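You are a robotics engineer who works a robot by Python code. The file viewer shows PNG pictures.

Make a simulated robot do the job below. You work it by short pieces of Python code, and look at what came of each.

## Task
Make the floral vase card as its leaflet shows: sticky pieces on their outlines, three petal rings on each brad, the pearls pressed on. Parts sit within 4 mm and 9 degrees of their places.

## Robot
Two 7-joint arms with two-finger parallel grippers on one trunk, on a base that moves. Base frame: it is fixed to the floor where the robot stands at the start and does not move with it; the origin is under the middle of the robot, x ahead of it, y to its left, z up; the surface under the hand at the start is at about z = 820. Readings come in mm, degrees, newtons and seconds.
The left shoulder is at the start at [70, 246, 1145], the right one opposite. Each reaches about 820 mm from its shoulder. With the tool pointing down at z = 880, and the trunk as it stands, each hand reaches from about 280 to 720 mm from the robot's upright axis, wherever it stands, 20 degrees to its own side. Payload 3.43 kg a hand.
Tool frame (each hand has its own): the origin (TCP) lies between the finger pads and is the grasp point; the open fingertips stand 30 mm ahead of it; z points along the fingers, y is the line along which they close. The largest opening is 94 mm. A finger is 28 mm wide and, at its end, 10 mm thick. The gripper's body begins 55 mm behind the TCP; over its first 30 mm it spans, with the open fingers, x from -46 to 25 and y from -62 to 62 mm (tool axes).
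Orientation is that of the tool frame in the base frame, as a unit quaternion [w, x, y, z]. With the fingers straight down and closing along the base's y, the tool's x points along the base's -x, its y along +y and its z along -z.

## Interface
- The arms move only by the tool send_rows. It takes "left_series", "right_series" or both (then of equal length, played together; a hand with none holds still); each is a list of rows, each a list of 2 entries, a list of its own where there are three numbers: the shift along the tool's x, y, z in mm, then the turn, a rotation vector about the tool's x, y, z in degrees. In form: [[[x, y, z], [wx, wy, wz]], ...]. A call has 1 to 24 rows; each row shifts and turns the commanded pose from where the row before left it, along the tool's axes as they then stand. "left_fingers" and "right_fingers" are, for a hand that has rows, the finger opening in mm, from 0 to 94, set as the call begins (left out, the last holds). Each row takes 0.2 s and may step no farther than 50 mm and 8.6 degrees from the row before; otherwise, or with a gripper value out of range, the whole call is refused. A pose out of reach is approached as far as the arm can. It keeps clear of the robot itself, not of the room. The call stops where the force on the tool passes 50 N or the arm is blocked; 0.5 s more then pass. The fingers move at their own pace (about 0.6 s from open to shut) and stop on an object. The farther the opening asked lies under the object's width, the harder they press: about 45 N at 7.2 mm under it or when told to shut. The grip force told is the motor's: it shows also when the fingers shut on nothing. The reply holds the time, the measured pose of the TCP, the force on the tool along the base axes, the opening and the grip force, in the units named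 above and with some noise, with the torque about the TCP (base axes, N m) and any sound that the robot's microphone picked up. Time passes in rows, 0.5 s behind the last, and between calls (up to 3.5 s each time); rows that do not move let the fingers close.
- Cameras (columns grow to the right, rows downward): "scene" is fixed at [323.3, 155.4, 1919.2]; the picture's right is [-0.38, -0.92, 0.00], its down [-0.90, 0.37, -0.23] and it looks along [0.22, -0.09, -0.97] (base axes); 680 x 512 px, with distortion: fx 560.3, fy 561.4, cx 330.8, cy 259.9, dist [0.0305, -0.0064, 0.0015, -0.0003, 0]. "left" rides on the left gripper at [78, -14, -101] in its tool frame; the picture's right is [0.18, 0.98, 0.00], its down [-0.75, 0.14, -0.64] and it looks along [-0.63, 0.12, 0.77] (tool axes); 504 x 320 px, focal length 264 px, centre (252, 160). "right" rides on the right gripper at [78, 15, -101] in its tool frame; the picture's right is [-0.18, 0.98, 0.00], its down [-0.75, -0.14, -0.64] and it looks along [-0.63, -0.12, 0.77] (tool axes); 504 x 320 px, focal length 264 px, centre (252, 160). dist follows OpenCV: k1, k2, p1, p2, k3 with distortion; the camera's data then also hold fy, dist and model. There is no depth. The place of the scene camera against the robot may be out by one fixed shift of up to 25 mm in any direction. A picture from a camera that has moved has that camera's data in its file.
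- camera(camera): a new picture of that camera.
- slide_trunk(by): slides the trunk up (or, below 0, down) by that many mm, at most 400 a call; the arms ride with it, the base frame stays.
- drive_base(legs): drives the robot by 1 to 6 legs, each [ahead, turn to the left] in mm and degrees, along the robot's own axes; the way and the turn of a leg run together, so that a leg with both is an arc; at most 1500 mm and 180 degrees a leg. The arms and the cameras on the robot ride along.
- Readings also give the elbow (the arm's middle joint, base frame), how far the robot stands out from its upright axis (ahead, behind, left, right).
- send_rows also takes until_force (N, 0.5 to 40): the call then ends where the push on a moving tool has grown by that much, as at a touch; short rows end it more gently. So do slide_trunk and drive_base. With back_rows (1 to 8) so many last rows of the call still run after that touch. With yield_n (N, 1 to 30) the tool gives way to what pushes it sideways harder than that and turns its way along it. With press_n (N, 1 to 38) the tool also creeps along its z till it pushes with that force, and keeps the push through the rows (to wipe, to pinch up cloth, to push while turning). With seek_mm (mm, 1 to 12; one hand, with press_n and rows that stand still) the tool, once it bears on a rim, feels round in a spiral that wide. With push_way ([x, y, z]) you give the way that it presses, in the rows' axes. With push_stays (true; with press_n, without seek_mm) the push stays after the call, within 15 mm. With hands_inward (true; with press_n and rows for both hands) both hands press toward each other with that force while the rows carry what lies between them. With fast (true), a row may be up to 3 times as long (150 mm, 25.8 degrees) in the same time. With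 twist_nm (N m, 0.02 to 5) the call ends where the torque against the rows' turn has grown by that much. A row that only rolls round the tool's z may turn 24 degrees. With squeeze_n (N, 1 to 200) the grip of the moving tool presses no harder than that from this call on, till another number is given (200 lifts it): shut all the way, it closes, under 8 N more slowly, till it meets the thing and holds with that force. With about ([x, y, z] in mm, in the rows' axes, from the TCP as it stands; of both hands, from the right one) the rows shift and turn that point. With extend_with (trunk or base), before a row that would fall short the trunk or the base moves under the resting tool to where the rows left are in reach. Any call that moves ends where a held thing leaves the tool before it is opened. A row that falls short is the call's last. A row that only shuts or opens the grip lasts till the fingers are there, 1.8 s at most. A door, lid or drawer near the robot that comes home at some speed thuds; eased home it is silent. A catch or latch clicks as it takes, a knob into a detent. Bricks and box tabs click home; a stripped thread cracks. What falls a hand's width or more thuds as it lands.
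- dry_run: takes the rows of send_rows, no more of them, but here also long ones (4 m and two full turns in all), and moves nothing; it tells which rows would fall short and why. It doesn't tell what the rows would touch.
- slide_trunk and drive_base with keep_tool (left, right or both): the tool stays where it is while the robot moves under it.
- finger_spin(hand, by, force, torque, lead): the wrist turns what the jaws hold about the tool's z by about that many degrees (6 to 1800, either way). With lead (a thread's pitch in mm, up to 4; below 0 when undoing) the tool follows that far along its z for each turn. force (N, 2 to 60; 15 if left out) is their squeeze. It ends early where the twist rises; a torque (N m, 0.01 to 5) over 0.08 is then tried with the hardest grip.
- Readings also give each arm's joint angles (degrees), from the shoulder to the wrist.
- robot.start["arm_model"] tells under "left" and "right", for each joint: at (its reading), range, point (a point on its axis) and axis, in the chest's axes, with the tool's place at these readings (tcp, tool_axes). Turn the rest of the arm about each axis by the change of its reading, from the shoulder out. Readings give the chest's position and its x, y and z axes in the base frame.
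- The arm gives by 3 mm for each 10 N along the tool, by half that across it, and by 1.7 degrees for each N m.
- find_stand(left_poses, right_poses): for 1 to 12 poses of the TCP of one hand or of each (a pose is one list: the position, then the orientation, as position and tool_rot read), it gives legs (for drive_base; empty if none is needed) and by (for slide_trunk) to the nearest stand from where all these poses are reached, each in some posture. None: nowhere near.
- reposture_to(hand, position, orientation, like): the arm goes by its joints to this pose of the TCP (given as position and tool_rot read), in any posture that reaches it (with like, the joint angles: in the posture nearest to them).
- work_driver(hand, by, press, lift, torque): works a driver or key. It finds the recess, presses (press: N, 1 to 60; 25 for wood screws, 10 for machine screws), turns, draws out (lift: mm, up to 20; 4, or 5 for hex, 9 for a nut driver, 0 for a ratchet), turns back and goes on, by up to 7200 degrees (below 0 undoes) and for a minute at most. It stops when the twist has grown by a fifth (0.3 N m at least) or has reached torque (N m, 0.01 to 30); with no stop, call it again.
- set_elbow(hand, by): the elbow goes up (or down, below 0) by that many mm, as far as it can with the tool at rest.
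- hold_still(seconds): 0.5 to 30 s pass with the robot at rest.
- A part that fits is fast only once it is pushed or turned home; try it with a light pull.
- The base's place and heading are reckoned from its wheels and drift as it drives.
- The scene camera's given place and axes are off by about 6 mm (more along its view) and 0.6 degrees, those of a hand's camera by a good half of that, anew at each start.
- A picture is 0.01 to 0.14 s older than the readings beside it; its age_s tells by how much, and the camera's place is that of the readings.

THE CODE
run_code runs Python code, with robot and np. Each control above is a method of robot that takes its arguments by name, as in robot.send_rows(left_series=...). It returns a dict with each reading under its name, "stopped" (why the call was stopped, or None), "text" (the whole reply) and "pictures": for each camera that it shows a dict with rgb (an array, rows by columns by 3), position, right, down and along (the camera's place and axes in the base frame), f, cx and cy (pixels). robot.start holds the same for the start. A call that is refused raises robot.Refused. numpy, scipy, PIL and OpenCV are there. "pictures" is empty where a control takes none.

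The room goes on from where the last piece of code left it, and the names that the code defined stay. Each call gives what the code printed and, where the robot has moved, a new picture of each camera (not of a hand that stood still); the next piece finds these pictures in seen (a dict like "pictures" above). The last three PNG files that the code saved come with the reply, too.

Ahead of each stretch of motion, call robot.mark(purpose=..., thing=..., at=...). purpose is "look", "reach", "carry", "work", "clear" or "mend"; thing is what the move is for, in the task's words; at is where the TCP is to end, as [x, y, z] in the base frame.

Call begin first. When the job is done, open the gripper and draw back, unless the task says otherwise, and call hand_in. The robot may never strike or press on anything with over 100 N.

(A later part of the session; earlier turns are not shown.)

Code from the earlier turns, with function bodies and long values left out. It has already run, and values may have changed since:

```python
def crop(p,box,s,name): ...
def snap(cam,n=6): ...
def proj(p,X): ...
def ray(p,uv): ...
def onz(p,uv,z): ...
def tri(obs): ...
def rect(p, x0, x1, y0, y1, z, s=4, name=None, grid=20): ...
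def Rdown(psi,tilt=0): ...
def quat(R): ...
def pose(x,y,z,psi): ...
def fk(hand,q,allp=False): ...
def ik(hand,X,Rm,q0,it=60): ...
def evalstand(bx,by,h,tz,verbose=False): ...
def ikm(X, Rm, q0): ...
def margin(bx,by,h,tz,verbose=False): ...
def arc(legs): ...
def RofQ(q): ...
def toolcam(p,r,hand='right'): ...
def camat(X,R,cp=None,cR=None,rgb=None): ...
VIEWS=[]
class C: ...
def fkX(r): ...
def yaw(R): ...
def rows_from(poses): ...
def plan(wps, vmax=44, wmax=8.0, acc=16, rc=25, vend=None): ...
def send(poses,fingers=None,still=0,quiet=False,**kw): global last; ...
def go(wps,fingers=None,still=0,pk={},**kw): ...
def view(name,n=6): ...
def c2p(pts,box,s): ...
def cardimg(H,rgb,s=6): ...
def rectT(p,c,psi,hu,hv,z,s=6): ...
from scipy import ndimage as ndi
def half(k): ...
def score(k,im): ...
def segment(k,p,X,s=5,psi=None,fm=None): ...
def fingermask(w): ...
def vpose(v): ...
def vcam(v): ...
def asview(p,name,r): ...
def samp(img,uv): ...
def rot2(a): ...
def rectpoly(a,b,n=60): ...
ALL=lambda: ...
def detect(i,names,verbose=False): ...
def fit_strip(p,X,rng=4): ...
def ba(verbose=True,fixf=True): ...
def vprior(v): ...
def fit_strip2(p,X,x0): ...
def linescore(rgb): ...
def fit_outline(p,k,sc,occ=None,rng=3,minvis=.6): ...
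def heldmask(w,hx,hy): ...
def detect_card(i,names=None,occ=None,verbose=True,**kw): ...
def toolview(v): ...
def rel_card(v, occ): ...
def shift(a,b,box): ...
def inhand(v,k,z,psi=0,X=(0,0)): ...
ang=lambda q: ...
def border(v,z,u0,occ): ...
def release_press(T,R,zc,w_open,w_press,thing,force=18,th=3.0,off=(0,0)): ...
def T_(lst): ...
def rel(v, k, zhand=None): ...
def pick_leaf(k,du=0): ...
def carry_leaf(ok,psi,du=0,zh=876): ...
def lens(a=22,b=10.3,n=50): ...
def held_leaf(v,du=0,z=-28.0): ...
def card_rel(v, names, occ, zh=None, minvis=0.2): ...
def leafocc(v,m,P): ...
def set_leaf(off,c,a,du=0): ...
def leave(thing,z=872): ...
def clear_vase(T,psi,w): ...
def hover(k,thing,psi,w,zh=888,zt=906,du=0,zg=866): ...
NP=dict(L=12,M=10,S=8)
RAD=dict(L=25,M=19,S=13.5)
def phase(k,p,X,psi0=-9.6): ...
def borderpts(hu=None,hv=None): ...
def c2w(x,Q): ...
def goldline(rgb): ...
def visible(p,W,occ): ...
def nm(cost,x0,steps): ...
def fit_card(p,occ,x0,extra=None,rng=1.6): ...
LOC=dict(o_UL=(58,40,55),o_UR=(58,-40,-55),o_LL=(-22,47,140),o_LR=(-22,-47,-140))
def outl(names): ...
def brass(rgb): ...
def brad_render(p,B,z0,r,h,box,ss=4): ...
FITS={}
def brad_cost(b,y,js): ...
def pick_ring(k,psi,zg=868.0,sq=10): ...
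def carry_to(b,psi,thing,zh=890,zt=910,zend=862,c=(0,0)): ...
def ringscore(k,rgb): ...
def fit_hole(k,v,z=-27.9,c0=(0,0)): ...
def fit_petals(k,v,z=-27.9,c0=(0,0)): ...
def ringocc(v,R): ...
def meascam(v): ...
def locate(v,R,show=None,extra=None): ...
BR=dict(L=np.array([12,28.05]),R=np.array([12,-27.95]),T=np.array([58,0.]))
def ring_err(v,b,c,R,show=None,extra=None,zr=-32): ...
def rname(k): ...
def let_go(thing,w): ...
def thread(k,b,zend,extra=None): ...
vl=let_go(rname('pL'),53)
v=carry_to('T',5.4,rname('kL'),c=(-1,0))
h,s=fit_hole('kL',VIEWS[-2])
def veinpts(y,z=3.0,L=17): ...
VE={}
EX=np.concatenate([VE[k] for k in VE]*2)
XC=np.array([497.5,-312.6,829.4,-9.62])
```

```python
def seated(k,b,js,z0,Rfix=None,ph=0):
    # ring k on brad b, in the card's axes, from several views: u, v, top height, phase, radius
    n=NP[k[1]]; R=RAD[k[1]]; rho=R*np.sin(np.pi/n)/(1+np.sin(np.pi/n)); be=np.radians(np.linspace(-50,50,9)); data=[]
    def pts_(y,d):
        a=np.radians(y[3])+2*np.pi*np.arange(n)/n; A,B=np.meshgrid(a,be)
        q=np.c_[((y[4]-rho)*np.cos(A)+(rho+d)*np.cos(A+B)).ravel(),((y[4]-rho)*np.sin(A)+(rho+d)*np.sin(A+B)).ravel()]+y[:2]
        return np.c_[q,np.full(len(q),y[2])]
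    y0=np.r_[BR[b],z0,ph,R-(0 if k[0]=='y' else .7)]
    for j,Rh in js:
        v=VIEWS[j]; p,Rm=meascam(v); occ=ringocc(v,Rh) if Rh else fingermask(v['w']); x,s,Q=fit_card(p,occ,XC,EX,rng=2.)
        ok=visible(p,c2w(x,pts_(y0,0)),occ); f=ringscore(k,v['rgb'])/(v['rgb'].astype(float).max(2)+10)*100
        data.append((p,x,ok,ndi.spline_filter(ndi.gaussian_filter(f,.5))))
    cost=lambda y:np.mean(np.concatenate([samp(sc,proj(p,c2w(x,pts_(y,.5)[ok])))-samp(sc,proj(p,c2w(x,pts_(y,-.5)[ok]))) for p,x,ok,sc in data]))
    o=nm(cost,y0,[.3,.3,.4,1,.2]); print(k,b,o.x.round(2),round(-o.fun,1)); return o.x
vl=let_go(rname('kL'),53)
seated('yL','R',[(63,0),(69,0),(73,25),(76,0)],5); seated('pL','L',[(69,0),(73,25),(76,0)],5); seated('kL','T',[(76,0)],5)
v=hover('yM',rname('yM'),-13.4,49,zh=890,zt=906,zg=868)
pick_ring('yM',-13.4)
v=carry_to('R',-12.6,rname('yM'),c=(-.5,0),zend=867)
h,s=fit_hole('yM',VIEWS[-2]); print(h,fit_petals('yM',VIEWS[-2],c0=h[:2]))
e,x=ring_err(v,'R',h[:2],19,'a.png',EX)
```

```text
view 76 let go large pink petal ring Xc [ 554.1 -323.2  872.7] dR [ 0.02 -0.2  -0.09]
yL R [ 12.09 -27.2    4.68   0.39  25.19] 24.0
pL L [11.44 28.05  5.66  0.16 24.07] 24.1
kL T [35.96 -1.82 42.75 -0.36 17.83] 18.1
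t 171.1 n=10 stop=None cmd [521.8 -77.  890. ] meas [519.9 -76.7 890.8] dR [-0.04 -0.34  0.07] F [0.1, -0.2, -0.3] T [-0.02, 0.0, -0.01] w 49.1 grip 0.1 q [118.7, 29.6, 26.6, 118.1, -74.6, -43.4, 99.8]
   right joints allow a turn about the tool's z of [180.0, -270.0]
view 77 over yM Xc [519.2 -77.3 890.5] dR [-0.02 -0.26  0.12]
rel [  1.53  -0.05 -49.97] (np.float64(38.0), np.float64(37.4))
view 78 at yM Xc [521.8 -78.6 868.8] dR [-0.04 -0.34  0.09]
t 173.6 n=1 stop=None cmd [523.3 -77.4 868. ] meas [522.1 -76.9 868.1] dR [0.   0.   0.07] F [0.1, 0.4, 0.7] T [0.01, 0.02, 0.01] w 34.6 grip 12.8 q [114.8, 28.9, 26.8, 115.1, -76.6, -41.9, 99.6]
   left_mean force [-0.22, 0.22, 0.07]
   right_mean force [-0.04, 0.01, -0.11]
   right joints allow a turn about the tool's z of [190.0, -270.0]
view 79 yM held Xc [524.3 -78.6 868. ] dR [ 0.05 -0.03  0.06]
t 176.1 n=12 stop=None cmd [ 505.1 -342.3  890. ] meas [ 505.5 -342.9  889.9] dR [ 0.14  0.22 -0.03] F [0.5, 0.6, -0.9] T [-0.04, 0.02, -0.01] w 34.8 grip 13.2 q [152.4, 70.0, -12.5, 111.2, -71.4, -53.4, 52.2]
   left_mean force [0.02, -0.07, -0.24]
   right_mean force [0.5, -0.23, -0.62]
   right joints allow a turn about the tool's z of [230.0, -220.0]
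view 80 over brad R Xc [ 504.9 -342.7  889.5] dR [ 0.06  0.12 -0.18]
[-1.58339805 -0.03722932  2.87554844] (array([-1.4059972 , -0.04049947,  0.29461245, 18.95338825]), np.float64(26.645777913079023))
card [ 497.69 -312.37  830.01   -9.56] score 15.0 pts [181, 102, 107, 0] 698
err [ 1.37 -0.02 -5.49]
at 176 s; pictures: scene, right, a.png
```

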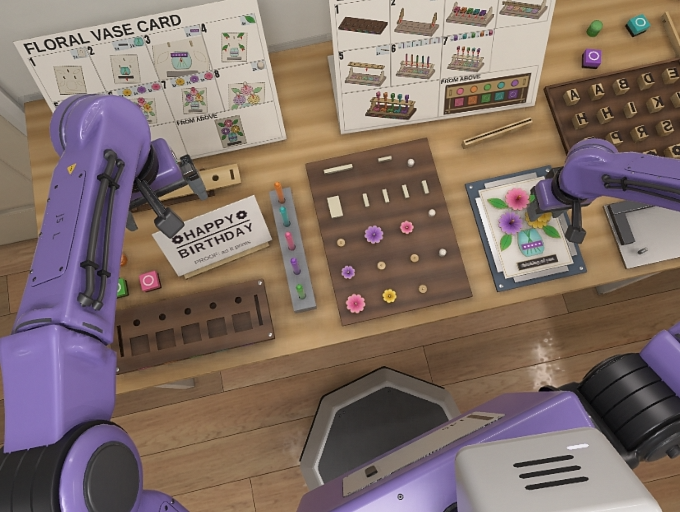

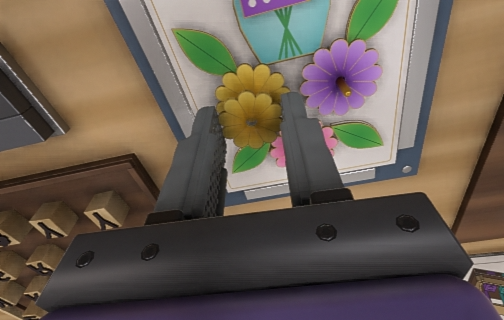

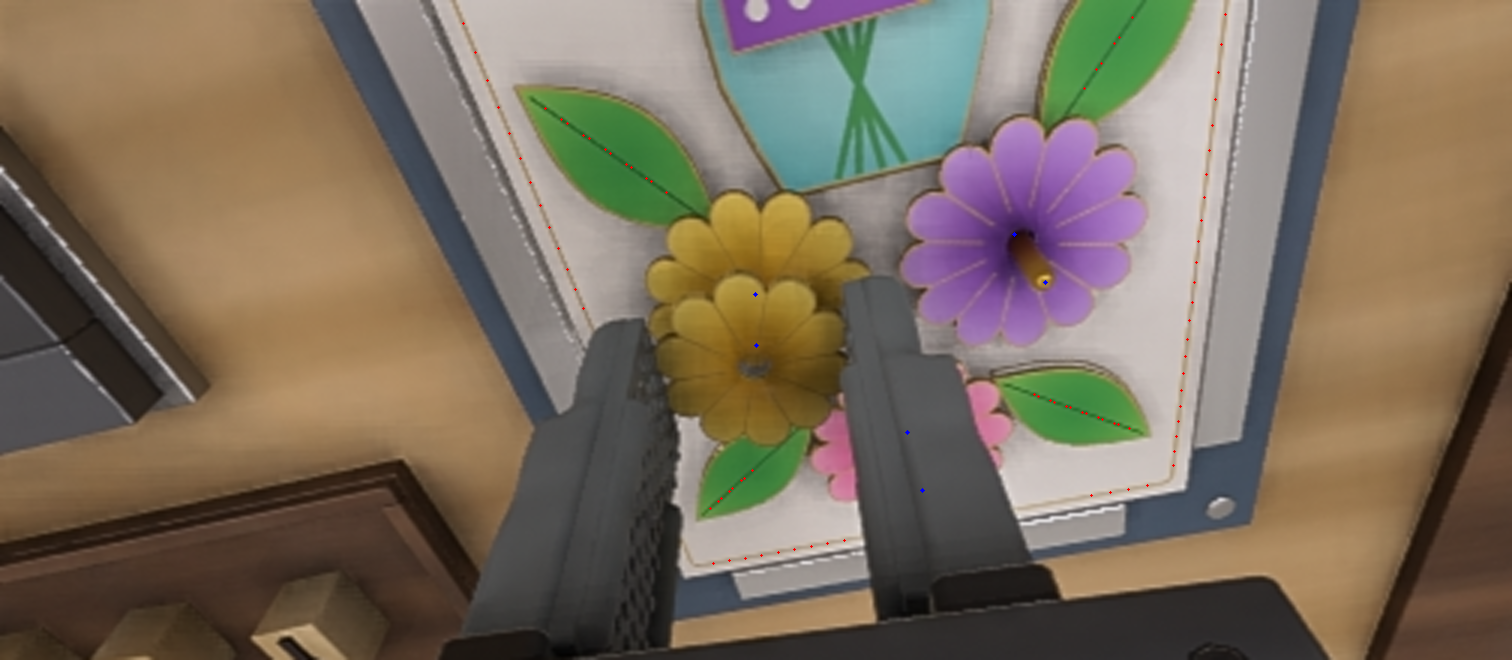

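```python
r=thread('yM','R',867.4,EX)
assert r['stopped'] is None and r['right_mean force'][2]<4
vl=let_go(rname('yM'),42)
v=hover('pM',rname('pM'),6.4,49,zh=890,zt=906,zg=868)
pick_ring('pM',6.4,sq=8)
v=carry_to('L',-12.6,rname('pM'),c=(-.7,0),zend=867)
h,s=fit_hole('pM',VIEWS[-2]); print(h,fit_petals('pM',VIEWS[-2],c0=h[:2]))
e,x=ring_err(v,'L',h[:2],19,'a.png',EX)
```

```text
in hand [-1.58 -0.04  2.88] [-1.41 -0.04  0.29 18.95] [-1.100e+00 -2.000e-02  1.000e-02  1.852e+01]
card [ 497.69 -312.37  830.01   -9.56] score 15.0 pts [181, 102, 107, 0] 698
err [ 1.29  0.   -5.49]
view 81 near brad R Xc [ 506.8 -344.   886.7] dR [ 0.01  0.12 -0.07]
card [ 497.27 -311.58  829.61   -9.53] score 15.3 pts [181, 100, 109, 0] 706
err [-0.13  0.85 -2.39]
t 178.5 n=7 stop=None cmd [ 506.1 -341.7  867.4] meas [ 506.4 -341.4  868.1] dR [ 0.03  0.23 -0.03] F [0.2, 0.8, -0.3] T [-0.05, -0.01, 0.02] w 34.8 grip 13.3 q [143.2, 72.9, -4.7, 108.6, -75.0, -53.2, 53.4]
   left_mean force [0.02, -0.04, 0.29]
   right_mean force [-0.26, 0.42, -0.11]
   right joints allow a turn about the tool's z of [230.0, -230.0]
view 82 yM down Xc [ 507.2 -341.9  867.7] dR [-0.11  0.01 -0.18]
[-1.05 -0.05  0.04 18.72]
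card [ 497.14 -311.87  829.3    -9.58] score 16.3 pts [186, 107, 109, 0] 772
err [-2.30e-01 -1.00e-02  1.64e+01]
view 83 let go middle yellow petal ring Xc [ 505.2 -341.   876.5] dR [-0.07 -0.   -0.17]
t 182.5 n=12 stop=None cmd [595.4 -20.8 890. ] meas [594.3 -20.9 890.1] dR [ 0.11  0.01 -0.09] F [-0.1, 0.5, -0.2] T [0.0, 0.0, -0.04] w 48.7 grip 0.1 q [109.1, 22.2, 37.9, 98.5, -59.7, -52.3, 71.5]
   right joints allow a turn about the tool's z of [170.0, -250.0]
view 84 over pM Xc [594.1 -20.7 890.1] dR [0.09 0.03 0.08]
rel [  1.4   -0.69 -49.97] (np.float64(37.0), np.float64(38.0))
view 85 at pM Xc [595.1 -20.1 869. ] dR [ 0.15 -0.07  0.04]
t 185.1 n=1 stop=None cmd [596.9 -21.3 868. ] meas [597.1 -19.8 868.5] dR [ 0.24 -0.1  -0.09] F [-0.5, -0.1, 1.2] T [0.0, 0.01, 0.03] w 34.8 grip 5.8 q [106.0, 20.8, 37.0, 95.7, -61.0, -50.0, 70.6]
   left_mean force [0.29, -0.07, -0.04]
   right_mean force [-0.08, -0.02, -0.09]
   right joints allow a turn about the tool's z of [170.0, -250.0]
view 86 pM held Xc [596.3 -20.  867.9] dR [ 0.15 -0.07 -0.09]
t 187.6 n=12 stop=None cmd [ 514.7 -287.1  890. ] meas [ 514.4 -286.3  890. ] dR [ 0.2  -0.25  0.08] F [0.4, -0.2, -0.5] T [0.0, 0.0, 0.01] w 34.8 grip 5.9 q [140.9, 66.0, 0.6, 115.3, -74.6, -52.9, 63.3]
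   left_mean force [0.3, 0.13, 0.24]
   right_mean force [0.64, -0.51, -0.41]
   right joints allow a turn about the tool's z of [220.0, -240.0]
view 87 over brad L Xc [ 514.2 -287.6  890.7] dR [ 0.13 -0.32  0.05]
[-1.64588126  0.02912695  2.74794502] (array([-1.48944103e+00,  9.11749555e-03,  1.34829901e-01,  1.83184128e+01]), np.float64(29.14253216818392))
card [ 497.54 -311.9   828.59   -9.67] score 15.1 pts [103, 199, 79, 0] 591
err [ 0.83  0.35 -6.91]
at 188 s; pictures: scene, right, b.png, a.png
```

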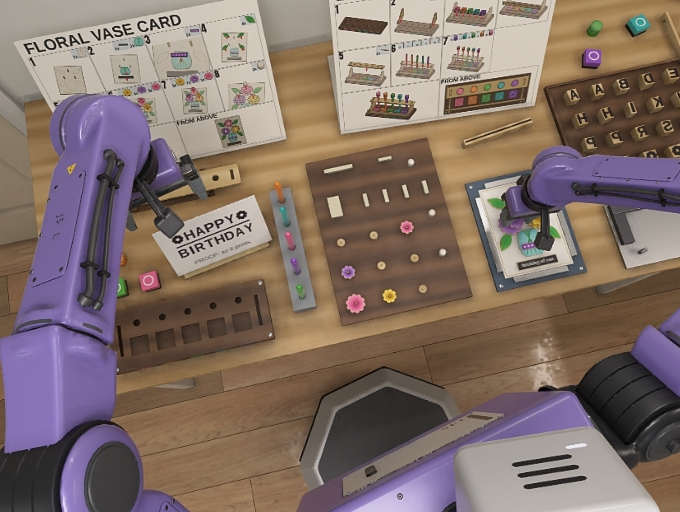

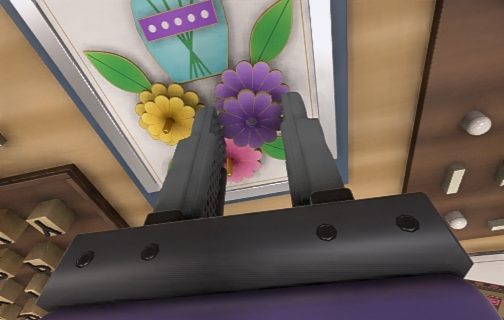

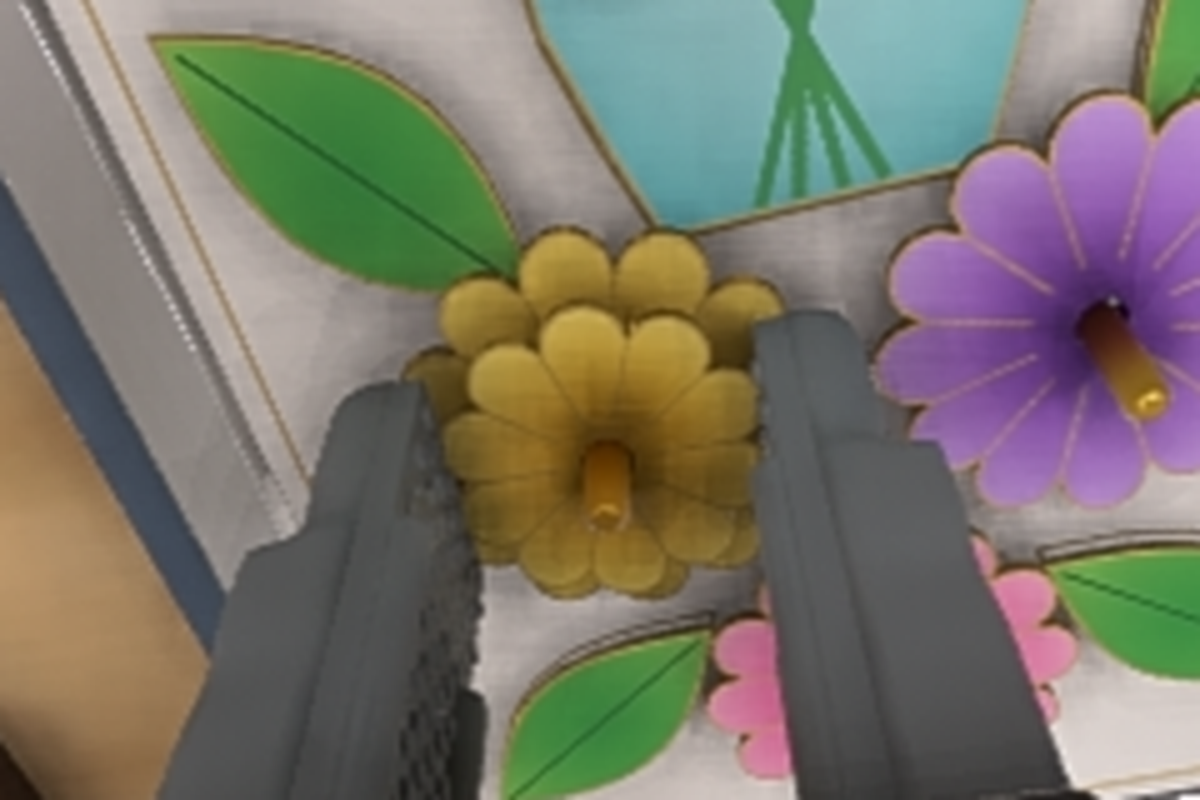

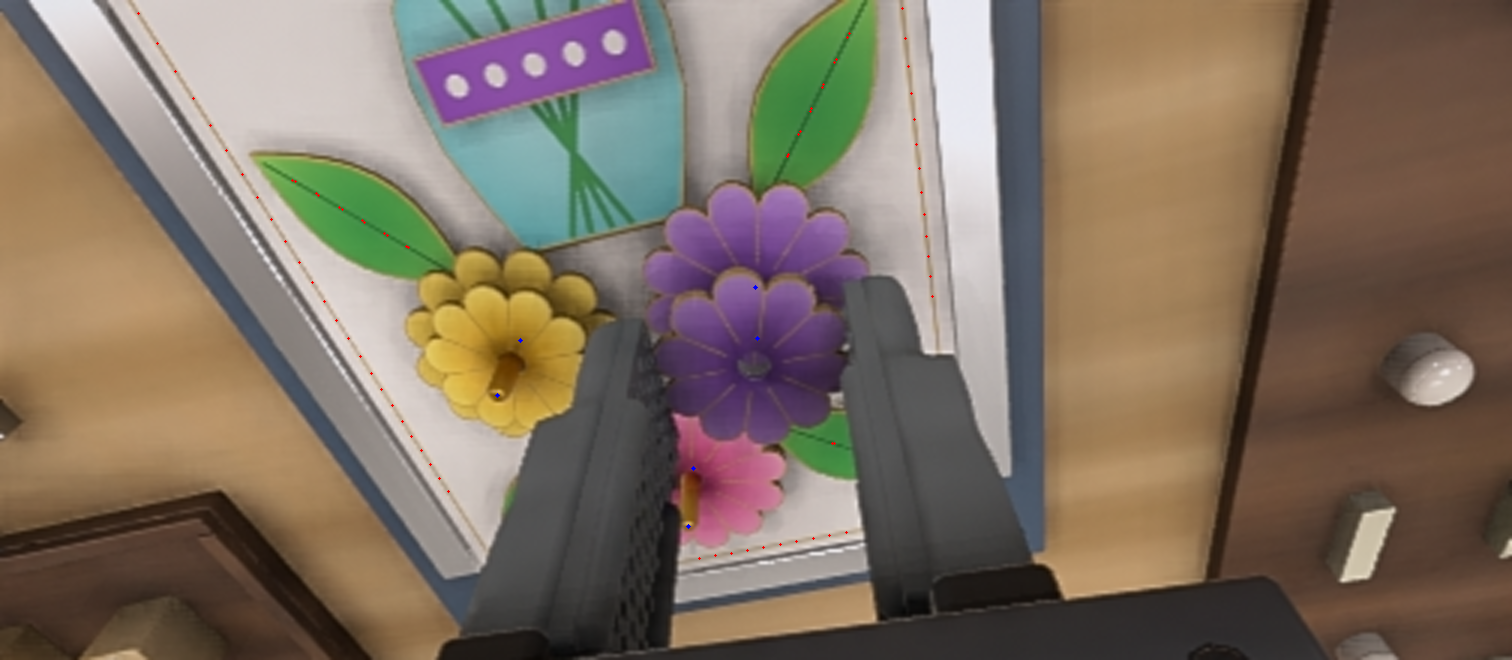

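```python
r=thread('pM','L',867.2,EX)
assert r['stopped'] is None and r['right_mean force'][2]<4
vl=let_go(rname('pM'),42)
def fetch(k,psi_pick,b,psi_place,zend):
    w=2*RAD[k[1]]+11
    hover(k,rname(k),psi_pick,w,zh=890,zt=906,zg=868)
    o=rel(VIEWS[-1],k); print('rel',o['c'].round(2),o['ext']); assert np.linalg.norm(o['c'][:2])<3.5
    T=C.X[:2]+rot2(yaw(C.R))@(o['c'][:2]*[.4,.8])
    go([(T[0],T[1],868.0,psi_pick)],pk=dict(acc=7,vmax=20,wmax=5),quiet=True)
    r=send([],fingers=0,still=1,squeeze_n=9); v=view(k+' held')
    assert abs(r['right_gripper_width']-2*RAD[k[1]]+2.5)<3.5
    h,s=fit_hole(k,v); pe,s2=fit_petals(k,v,c0=h[:2]); c=(h[:2]+pe[:2])/2; assert np.linalg.norm(h[:2]-pe[:2])<.6
    return carry_to(b,psi_place,rname(k),c=c,zend=zend)
v=fetch('kM',-10.8,'T',-12.6,867)
r=thread('kM','T',867.2,EX)
```

```text
in hand [-1.65  0.03  2.75] [-1.490e+00  1.000e-02  1.300e-01  1.832e+01] [-1.43  0.2   0.33 18.22]
card [ 497.54 -311.9   828.59   -9.67] score 15.1 pts [103, 199, 79, 0] 591
err [ 0.75  0.38 -6.91]
t 189.5 n=8 stop=None cmd [ 515.2 -286.8  867.2] meas [ 514.5 -287.5  866.4] dR [ 0.09 -0.24  0.2 ] F [-0.4, 0.3, -0.1] T [0.02, -0.01, 0.0] w 34.8 grip 5.0 q [131.1, 65.3, 6.5, 112.3, -77.7, -49.5, 63.8]
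   left_mean force [-0.18, -0.06, -0.02]
   right_mean force [-0.03, -0.04, -0.38]
   right joints allow a turn about the tool's z of [230.0, -230.0]
view 88 pM down Xc [ 515.9 -285.9  868.4] dR [ 0.13 -0.22  0.14]
[-1.54e+00 -1.00e-02 -9.00e-02  1.81e+01]
card [ 497.18 -311.85  829.15   -9.61] score 16.1 pts [87, 206, 80, 0] 617
err [-0.13  0.22 16.46]
view 89 let go middle purple petal ring Xc [ 514.6 -286.7  875.3] dR [ 0.01 -0.37  0.18]
t 193.7 n=13 stop=None cmd [480.7  67.8 890. ] meas [479.8  67.7 889.3] dR [-0.11  0.01  0.13] F [0.8, -0.6, -0.1] T [-0.02, 0.0, -0.01] w 49.0 grip 0.1 q [111.4, 9.1, 41.8, 113.1, -70.9, -48.9, 118.5]
   right joints allow a turn about the tool's z of [90.0, -300.0]
view 90 over kM Xc [479.9  67.2 889.5] dR [-0.2   0.05  0.08]
rel [  1.25  -0.08 -49.97] (np.float64(38.2), np.float64(37.0))
t 196.7 n=1 stop=None cmd [481.1  67.7 868. ] meas [481.4  68.4 868.6] dR [0.   0.   0.13] F [-0.4, 0.1, -0.4] T [0.03, 0.01, -0.02] w 34.8 grip 9.1 q [108.8, 7.2, 40.0, 110.7, -73.5, -46.5, 118.9]
   left_mean force [0.26, 0.01, 0.11]
   right_mean force [0.06, -0.08, 0.05]
   right joints allow a turn about the tool's z of [90.0, -290.0]
view 91 kM held Xc [480.8  67.3 869.3] dR [-0.02 -0.09  0.14]
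t 200.0 n=15 stop=None cmd [ 555.1 -322.3  890. ] meas [ 554.8 -320.5  890.5] dR [-0.13 -0.1   0.2 ] F [0.5, -0.3, 0.6] T [-0.02, -0.03, 0.01] w 34.8 grip 9.4 q [130.2, 67.8, 12.7, 103.6, -67.9, -57.3, 54.3]
   left_mean force [-0.22, 0.23, 0.24]
   right_mean force [0.27, -0.29, -0.47]
   right joints allow a turn about the tool's z of [210.0, -230.0]
view 92 over brad T Xc [ 554.1 -322.5  889.8] dR [-0.06 -0.13  0.17]
in hand [-0.48 -0.11  2.87] [-0.33 -0.11 -0.06 18.49] [-0.18 -0.08 -0.3  18.32]
card [ 497.97 -312.78  828.97   -9.56] score 16.0 pts [116, 138, 11, 0] 423
err [ 0.41 -0.06 -6.53]
t 201.7 n=8 stop=None cmd [ 555.4 -322.3  867.2] meas [ 556.5 -323.2  868.5] dR [-0.13 -0.1   0.2 ] F [0.3, 0.8, -0.7] T [0.02, 0.01, 0.01] w 34.8 grip 9.9 q [123.9, 65.3, 14.7, 101.0, -68.4, -52.4, 52.8]
   left_mean force [-0.31, -0.35, -0.11]
   right_mean force [0.12, -0.15, -0.37]
   right joints allow a turn about the tool's z of [220.0, -230.0]
view 93 kM down Xc [ 555.7 -321.6  868.2] dR [-0.16 -0.03  0.25]
[-0.21 -0.17 -0.46 18.33]
card [ 497.09 -312.09  828.81   -9.56] score 17.0 pts [122, 143, 66, 0] 391
err [-0.72  0.68 16.11]
at 202 s; pictures: scene, right, a.png, b.png
```

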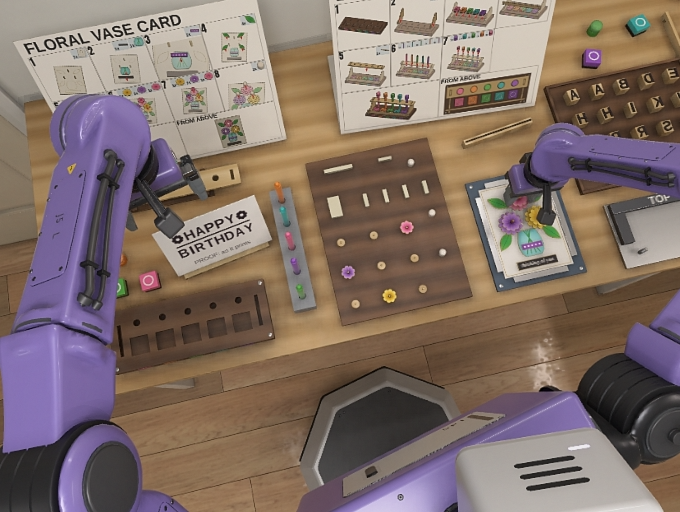

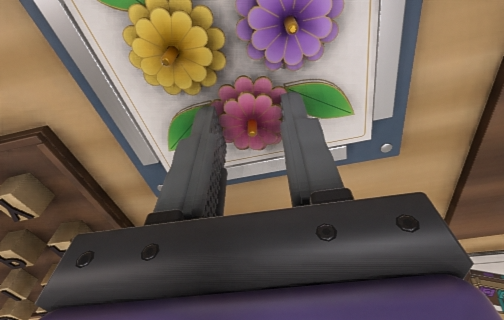

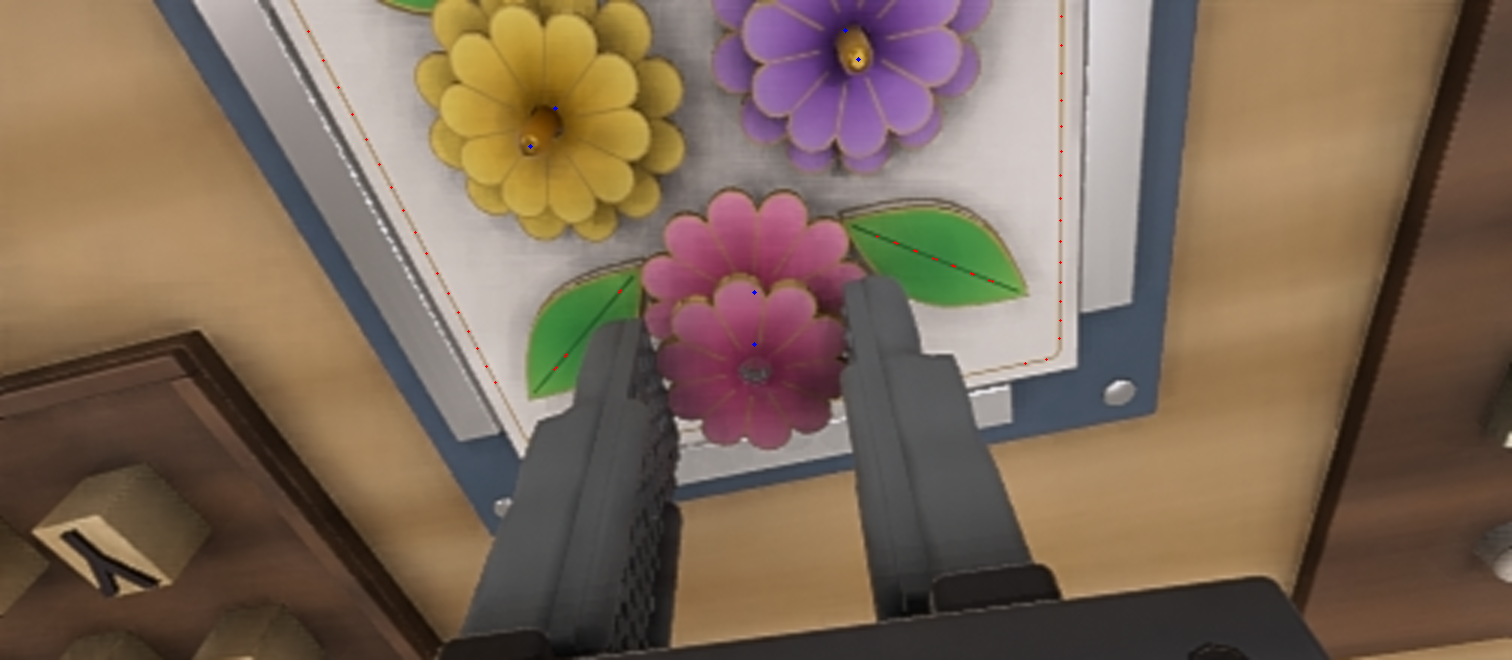

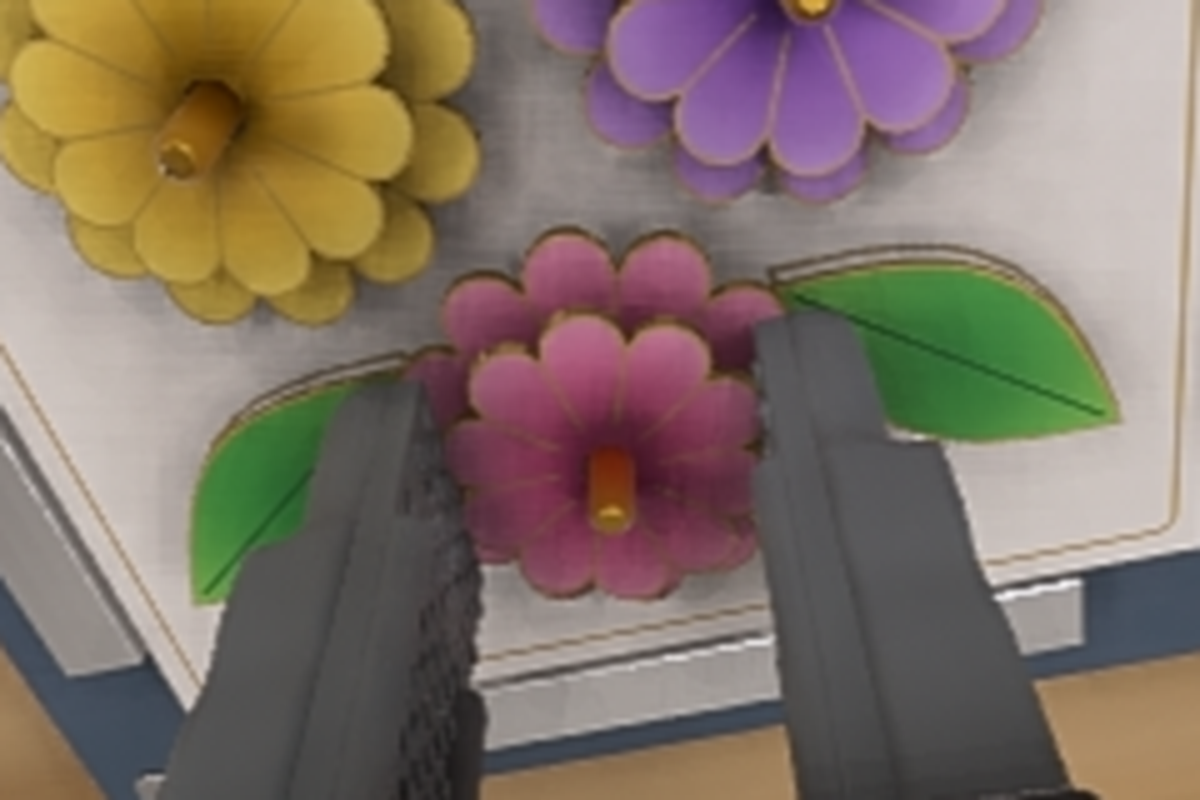

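```python
vl=let_go(rname('kM'),42)
seated('yM','R',[(87,19),(89,0),(92,19),(94,0)],10,ph=-3); seated('pM','L',[(89,0),(92,19),(94,0)],10,ph=-3)
v=fetch('yS',-9.1,'R',-2.1,872)
r=thread('yS','R',872.3,EX)
```

```text
view 94 let go middle pink petal ring Xc [ 555.9 -321.4  875.5] dR [-0.02 -0.14  0.22]
yM R [ 15.39 -33.69   6.12  13.94  17.17] 6.5
pM L [12.33 28.24 10.39 -2.97 17.95] 16.8
t 205.6 n=12 stop=None cmd [4.691e+02 6.000e-01 8.900e+02] meas [469.6   1.1 889.9] dR [-0.35 -0.09  0.04] F [0.2, 0.5, 0.3] T [-0.01, 0.02, -0.03] w 37.8 grip 0.1 q [113.5, 20.7, 36.8, 122.3, -80.2, -48.7, 117.3]
   right joints allow a turn about the tool's z of [120.0, -290.0]
view 95 over yS Xc [467.7   1.9 891.1] dR [-0.24 -0.17 -0.01]
rel [  0.54  -0.8  -49.97] (np.float64(25.8), np.float64(25.8))
t 207.9 n=1 stop=None cmd [469.2  -0.  868. ] meas [469.6  -0.  867.9] dR [-0.24 -0.1   0.04] F [0.2, -0.3, 0.0] T [-0.02, 0.03, -0.03] w 25.5 grip 11.6 q [110.3, 19.2, 35.3, 119.9, -83.8, -46.4, 118.2]
   left_mean force [0.1, 0.01, 0.1]
   right_mean force [0.13, 0.17, 0.43]
   right joints allow a turn about the tool's z of [120.0, -290.0]
view 96 yS held Xc [4.686e+02 3.000e-01 8.667e+02] dR [-0.18 -0.08  0.08]
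t 210.8 n=14 stop=None cmd [ 505.  -342.2  890. ] meas [ 504.3 -342.6  891.3] dR [ 0.23 -0.    0.04] F [-0.2, 0.2, -0.6] T [-0.02, 0.03, 0.02] w 25.4 grip 11.6 q [152.9, 71.0, -12.4, 110.8, -71.5, -54.2, 41.2]
   left_mean force [0.03, -0.1, -0.39]
   right_mean force [0.23, -0.34, -0.4]
   right joints allow a turn about the tool's z of [240.0, -210.0]
view 97 over brad R Xc [ 505.2 -343.5  890.4] dR [0.21 0.04 0.14]
in hand [-0.39 -0.04  2.85] [ -0.25   0.06 -21.91  13.57] [ 2.000e-02  1.000e-02 -2.341e+01  1.298e+01]
card [ 496.34 -311.28  828.97   -9.62] score 15.1 pts [209, 115, 65, 0] 685
err [-1.15  1.2  -6.53]
view 98 near brad R Xc [ 505.1 -342.   887.3] dR [ 0.18 -0.06  0.06]
card [ 496.22 -312.08  828.92   -9.61] score 15.0 pts [211, 118, 65, 0] 698
err [-0.37 -0.55 -3.08]
t 212.9 n=6 stop=None cmd [ 503.8 -341.6  872.3] meas [ 503.9 -340.7  873.7] dR [ 0.23 -0.    0.04] F [0.1, -0.1, -0.2] T [0.01, 0.01, -0.01] w 25.4 grip 11.5 q [146.5, 72.6, -7.7, 109.5, -74.4, -53.1, 42.2]
   left_mean force [0.78, -0.21, 0.21]
   right_mean force [-0.17, -0.5, -0.14]
   right joints allow a turn about the tool's z of [240.0, -210.0]
view 99 yS down Xc [ 504.4 -342.2  872.7] dR [0.21 0.06 0.06]
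[  0.08  -0.22 -23.65  13.17]
card [ 496.23 -311.88  828.92   -9.67] score 16.1 pts [210, 112, 49, 0] 683
err [-0.1   0.03 11.12]
at 213 s; pictures: scene, right, a.png, b.png
```

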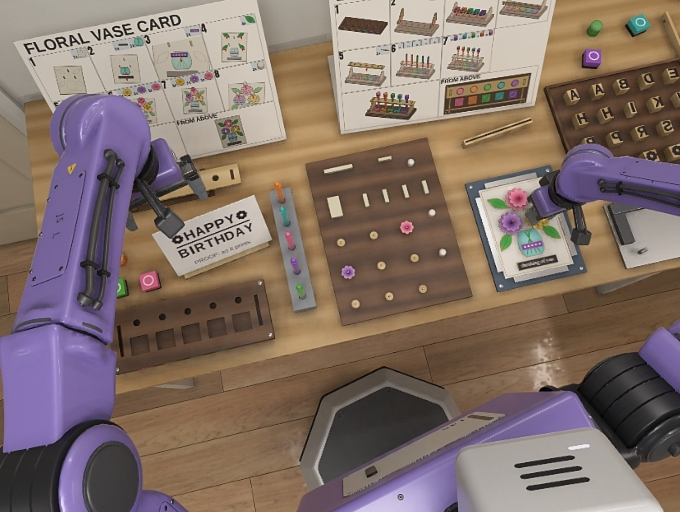

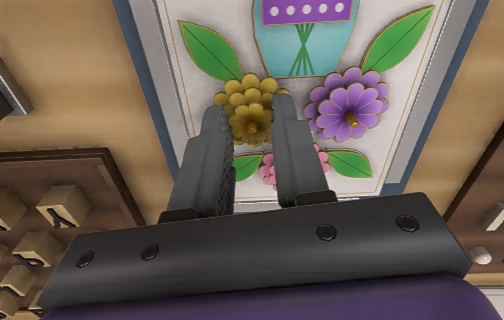

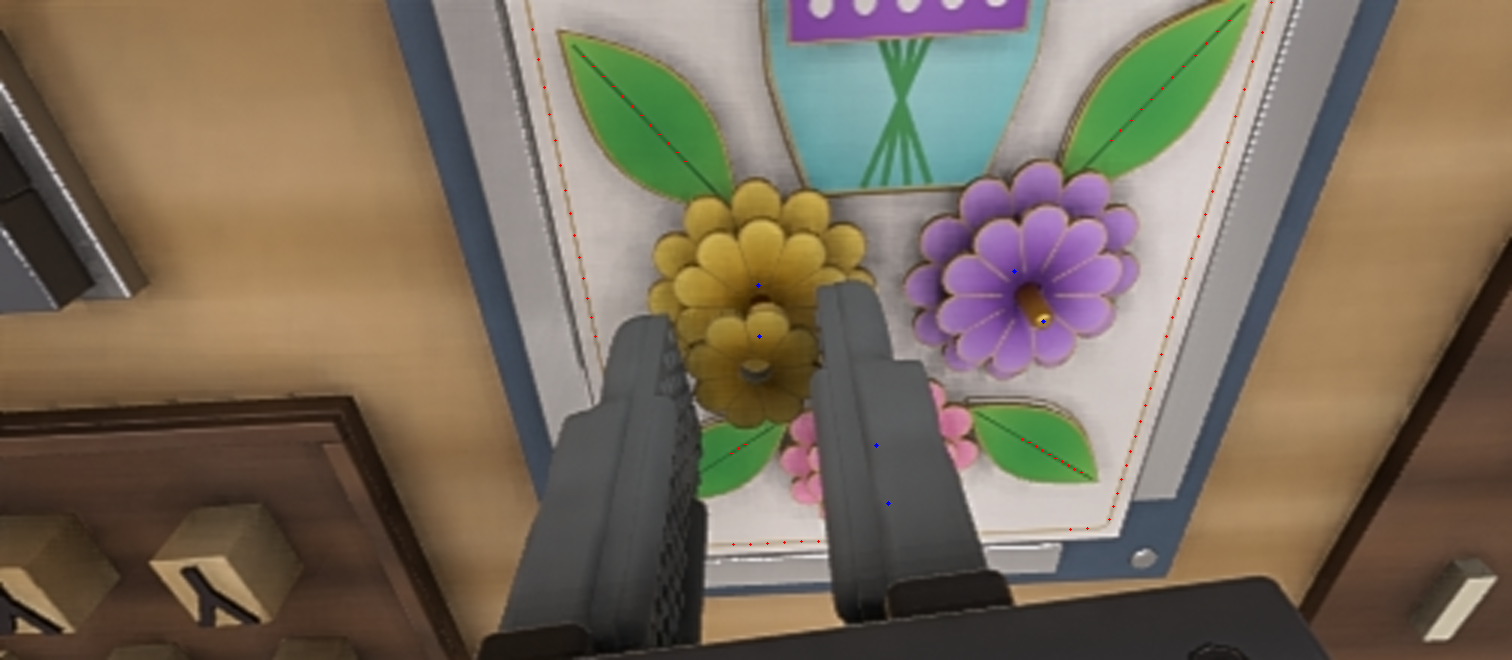

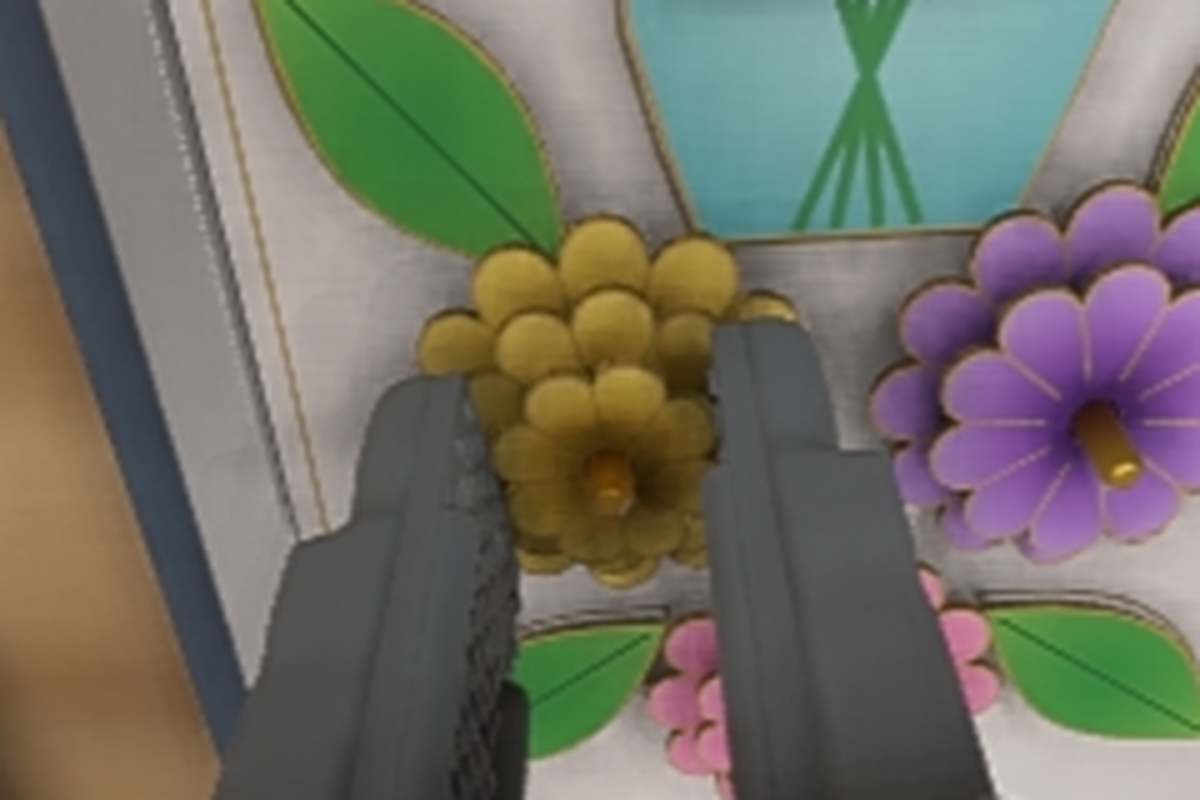

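```python
XC=np.array([496.5,-312.0,829.1,-9.62])
vl=let_go(rname('yS'),32)
v=fetch('pS',-26.6,'L',-2.1,872)
r=thread('pS','L',872.1,EX)
crop(vl['rgb'],(130,30,370,190),5,'c.png')
```

```text
view 100 let go small yellow petal ring Xc [ 504.6 -340.7  881.6] dR [ 0.13 -0.04  0.03]
t 217.4 n=14 stop=None cmd [543.7  57.1 890. ] meas [542.4  58.  890.8] dR [-0.05 -0.22  0.36] F [0.7, 0.5, -0.1] T [-0.01, 0.05, 0.0] w 38.4 grip 0.2 q [111.4, 8.8, 38.6, 102.5, -59.9, -47.7, 117.5]
   right joints allow a turn about the tool's z of [100.0, -300.0]
view 101 over pS Xc [542.9  57.  890.2] dR [ 0.04 -0.25  0.34]
rel [  1.02  -0.48 -49.97] (np.float64(27.0), np.float64(27.2))
t 219.9 n=1 stop=None cmd [543.9  56.6 868. ] meas [541.4  57.3 868.8] dR [-0.05 -0.22  0.  ] F [0.0, 0.3, -1.0] T [-0.02, 0.0, 0.02] w 25.6 grip 9.3 q [108.6, 7.1, 37.0, 100.0, -61.5, -45.3, 117.5]
   left_mean force [-0.28, 0.12, -0.03]
   right_mean force [-0.01, 0.06, -0.09]
   right joints allow a turn about the tool's z of [100.0, -300.0]
view 102 pS held Xc [544.9  57.1 867.8] dR [-0.   -0.19 -0.06]
t 222.8 n=14 stop=None cmd [ 513.  -286.3  890. ] meas [ 513.4 -287.   890.2] dR [ 0.11 -0.12  0.38] F [0.4, 0.1, -0.4] T [0.01, 0.01, 0.03] w 25.6 grip 10.2 q [139.2, 67.9, 2.8, 115.1, -75.9, -54.7, 53.6]
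   left_mean force [-0.47, -0.39, 0.09]
   right_mean force [0.84, -0.11, 0.03]
   right joints allow a turn about the tool's z of [240.0, -230.0]
view 103 over brad L Xc [ 514.1 -285.7  890.6] dR [ 0.07 -0.1   0.42]
in hand [-0.2   0.01  2.53] [ 1.800e-01 -1.000e-02 -2.200e+01  1.285e+01] [  0.42   0.08 -21.93  12.92]
card [ 496.28 -312.5   829.3    -9.59] score 15.4 pts [101, 225, 53, 0] 659
err [-0.29 -0.54 -6.2 ]
t 224.4 n=7 stop=None cmd [ 512.8 -286.7  872.1] meas [ 513.4 -286.7  871.7] dR [-0.   -0.11  0.38] F [0.3, -0.7, 0.4] T [0.04, 0.0, 0.0] w 25.6 grip 10.0 q [132.9, 66.4, 5.8, 113.3, -77.8, -51.2, 53.7]
   left_mean force [0.3, -0.09, 0.04]
   right_mean force [-0.01, 0.14, -0.3]
   right joints allow a turn about the tool's z of [240.0, -220.0]
view 104 pS down Xc [ 514.  -286.3  873. ] dR [ 0.01 -0.17  0.25]
[  0.14  -0.   -22.13  12.64]
card [ 496.05 -312.45  829.36   -9.56] score 16.1 pts [88, 231, 52, 0] 661
err [-0.35 -0.06 11.76]
at 224 s; pictures: scene, right, a.png, b.png, c.png
```

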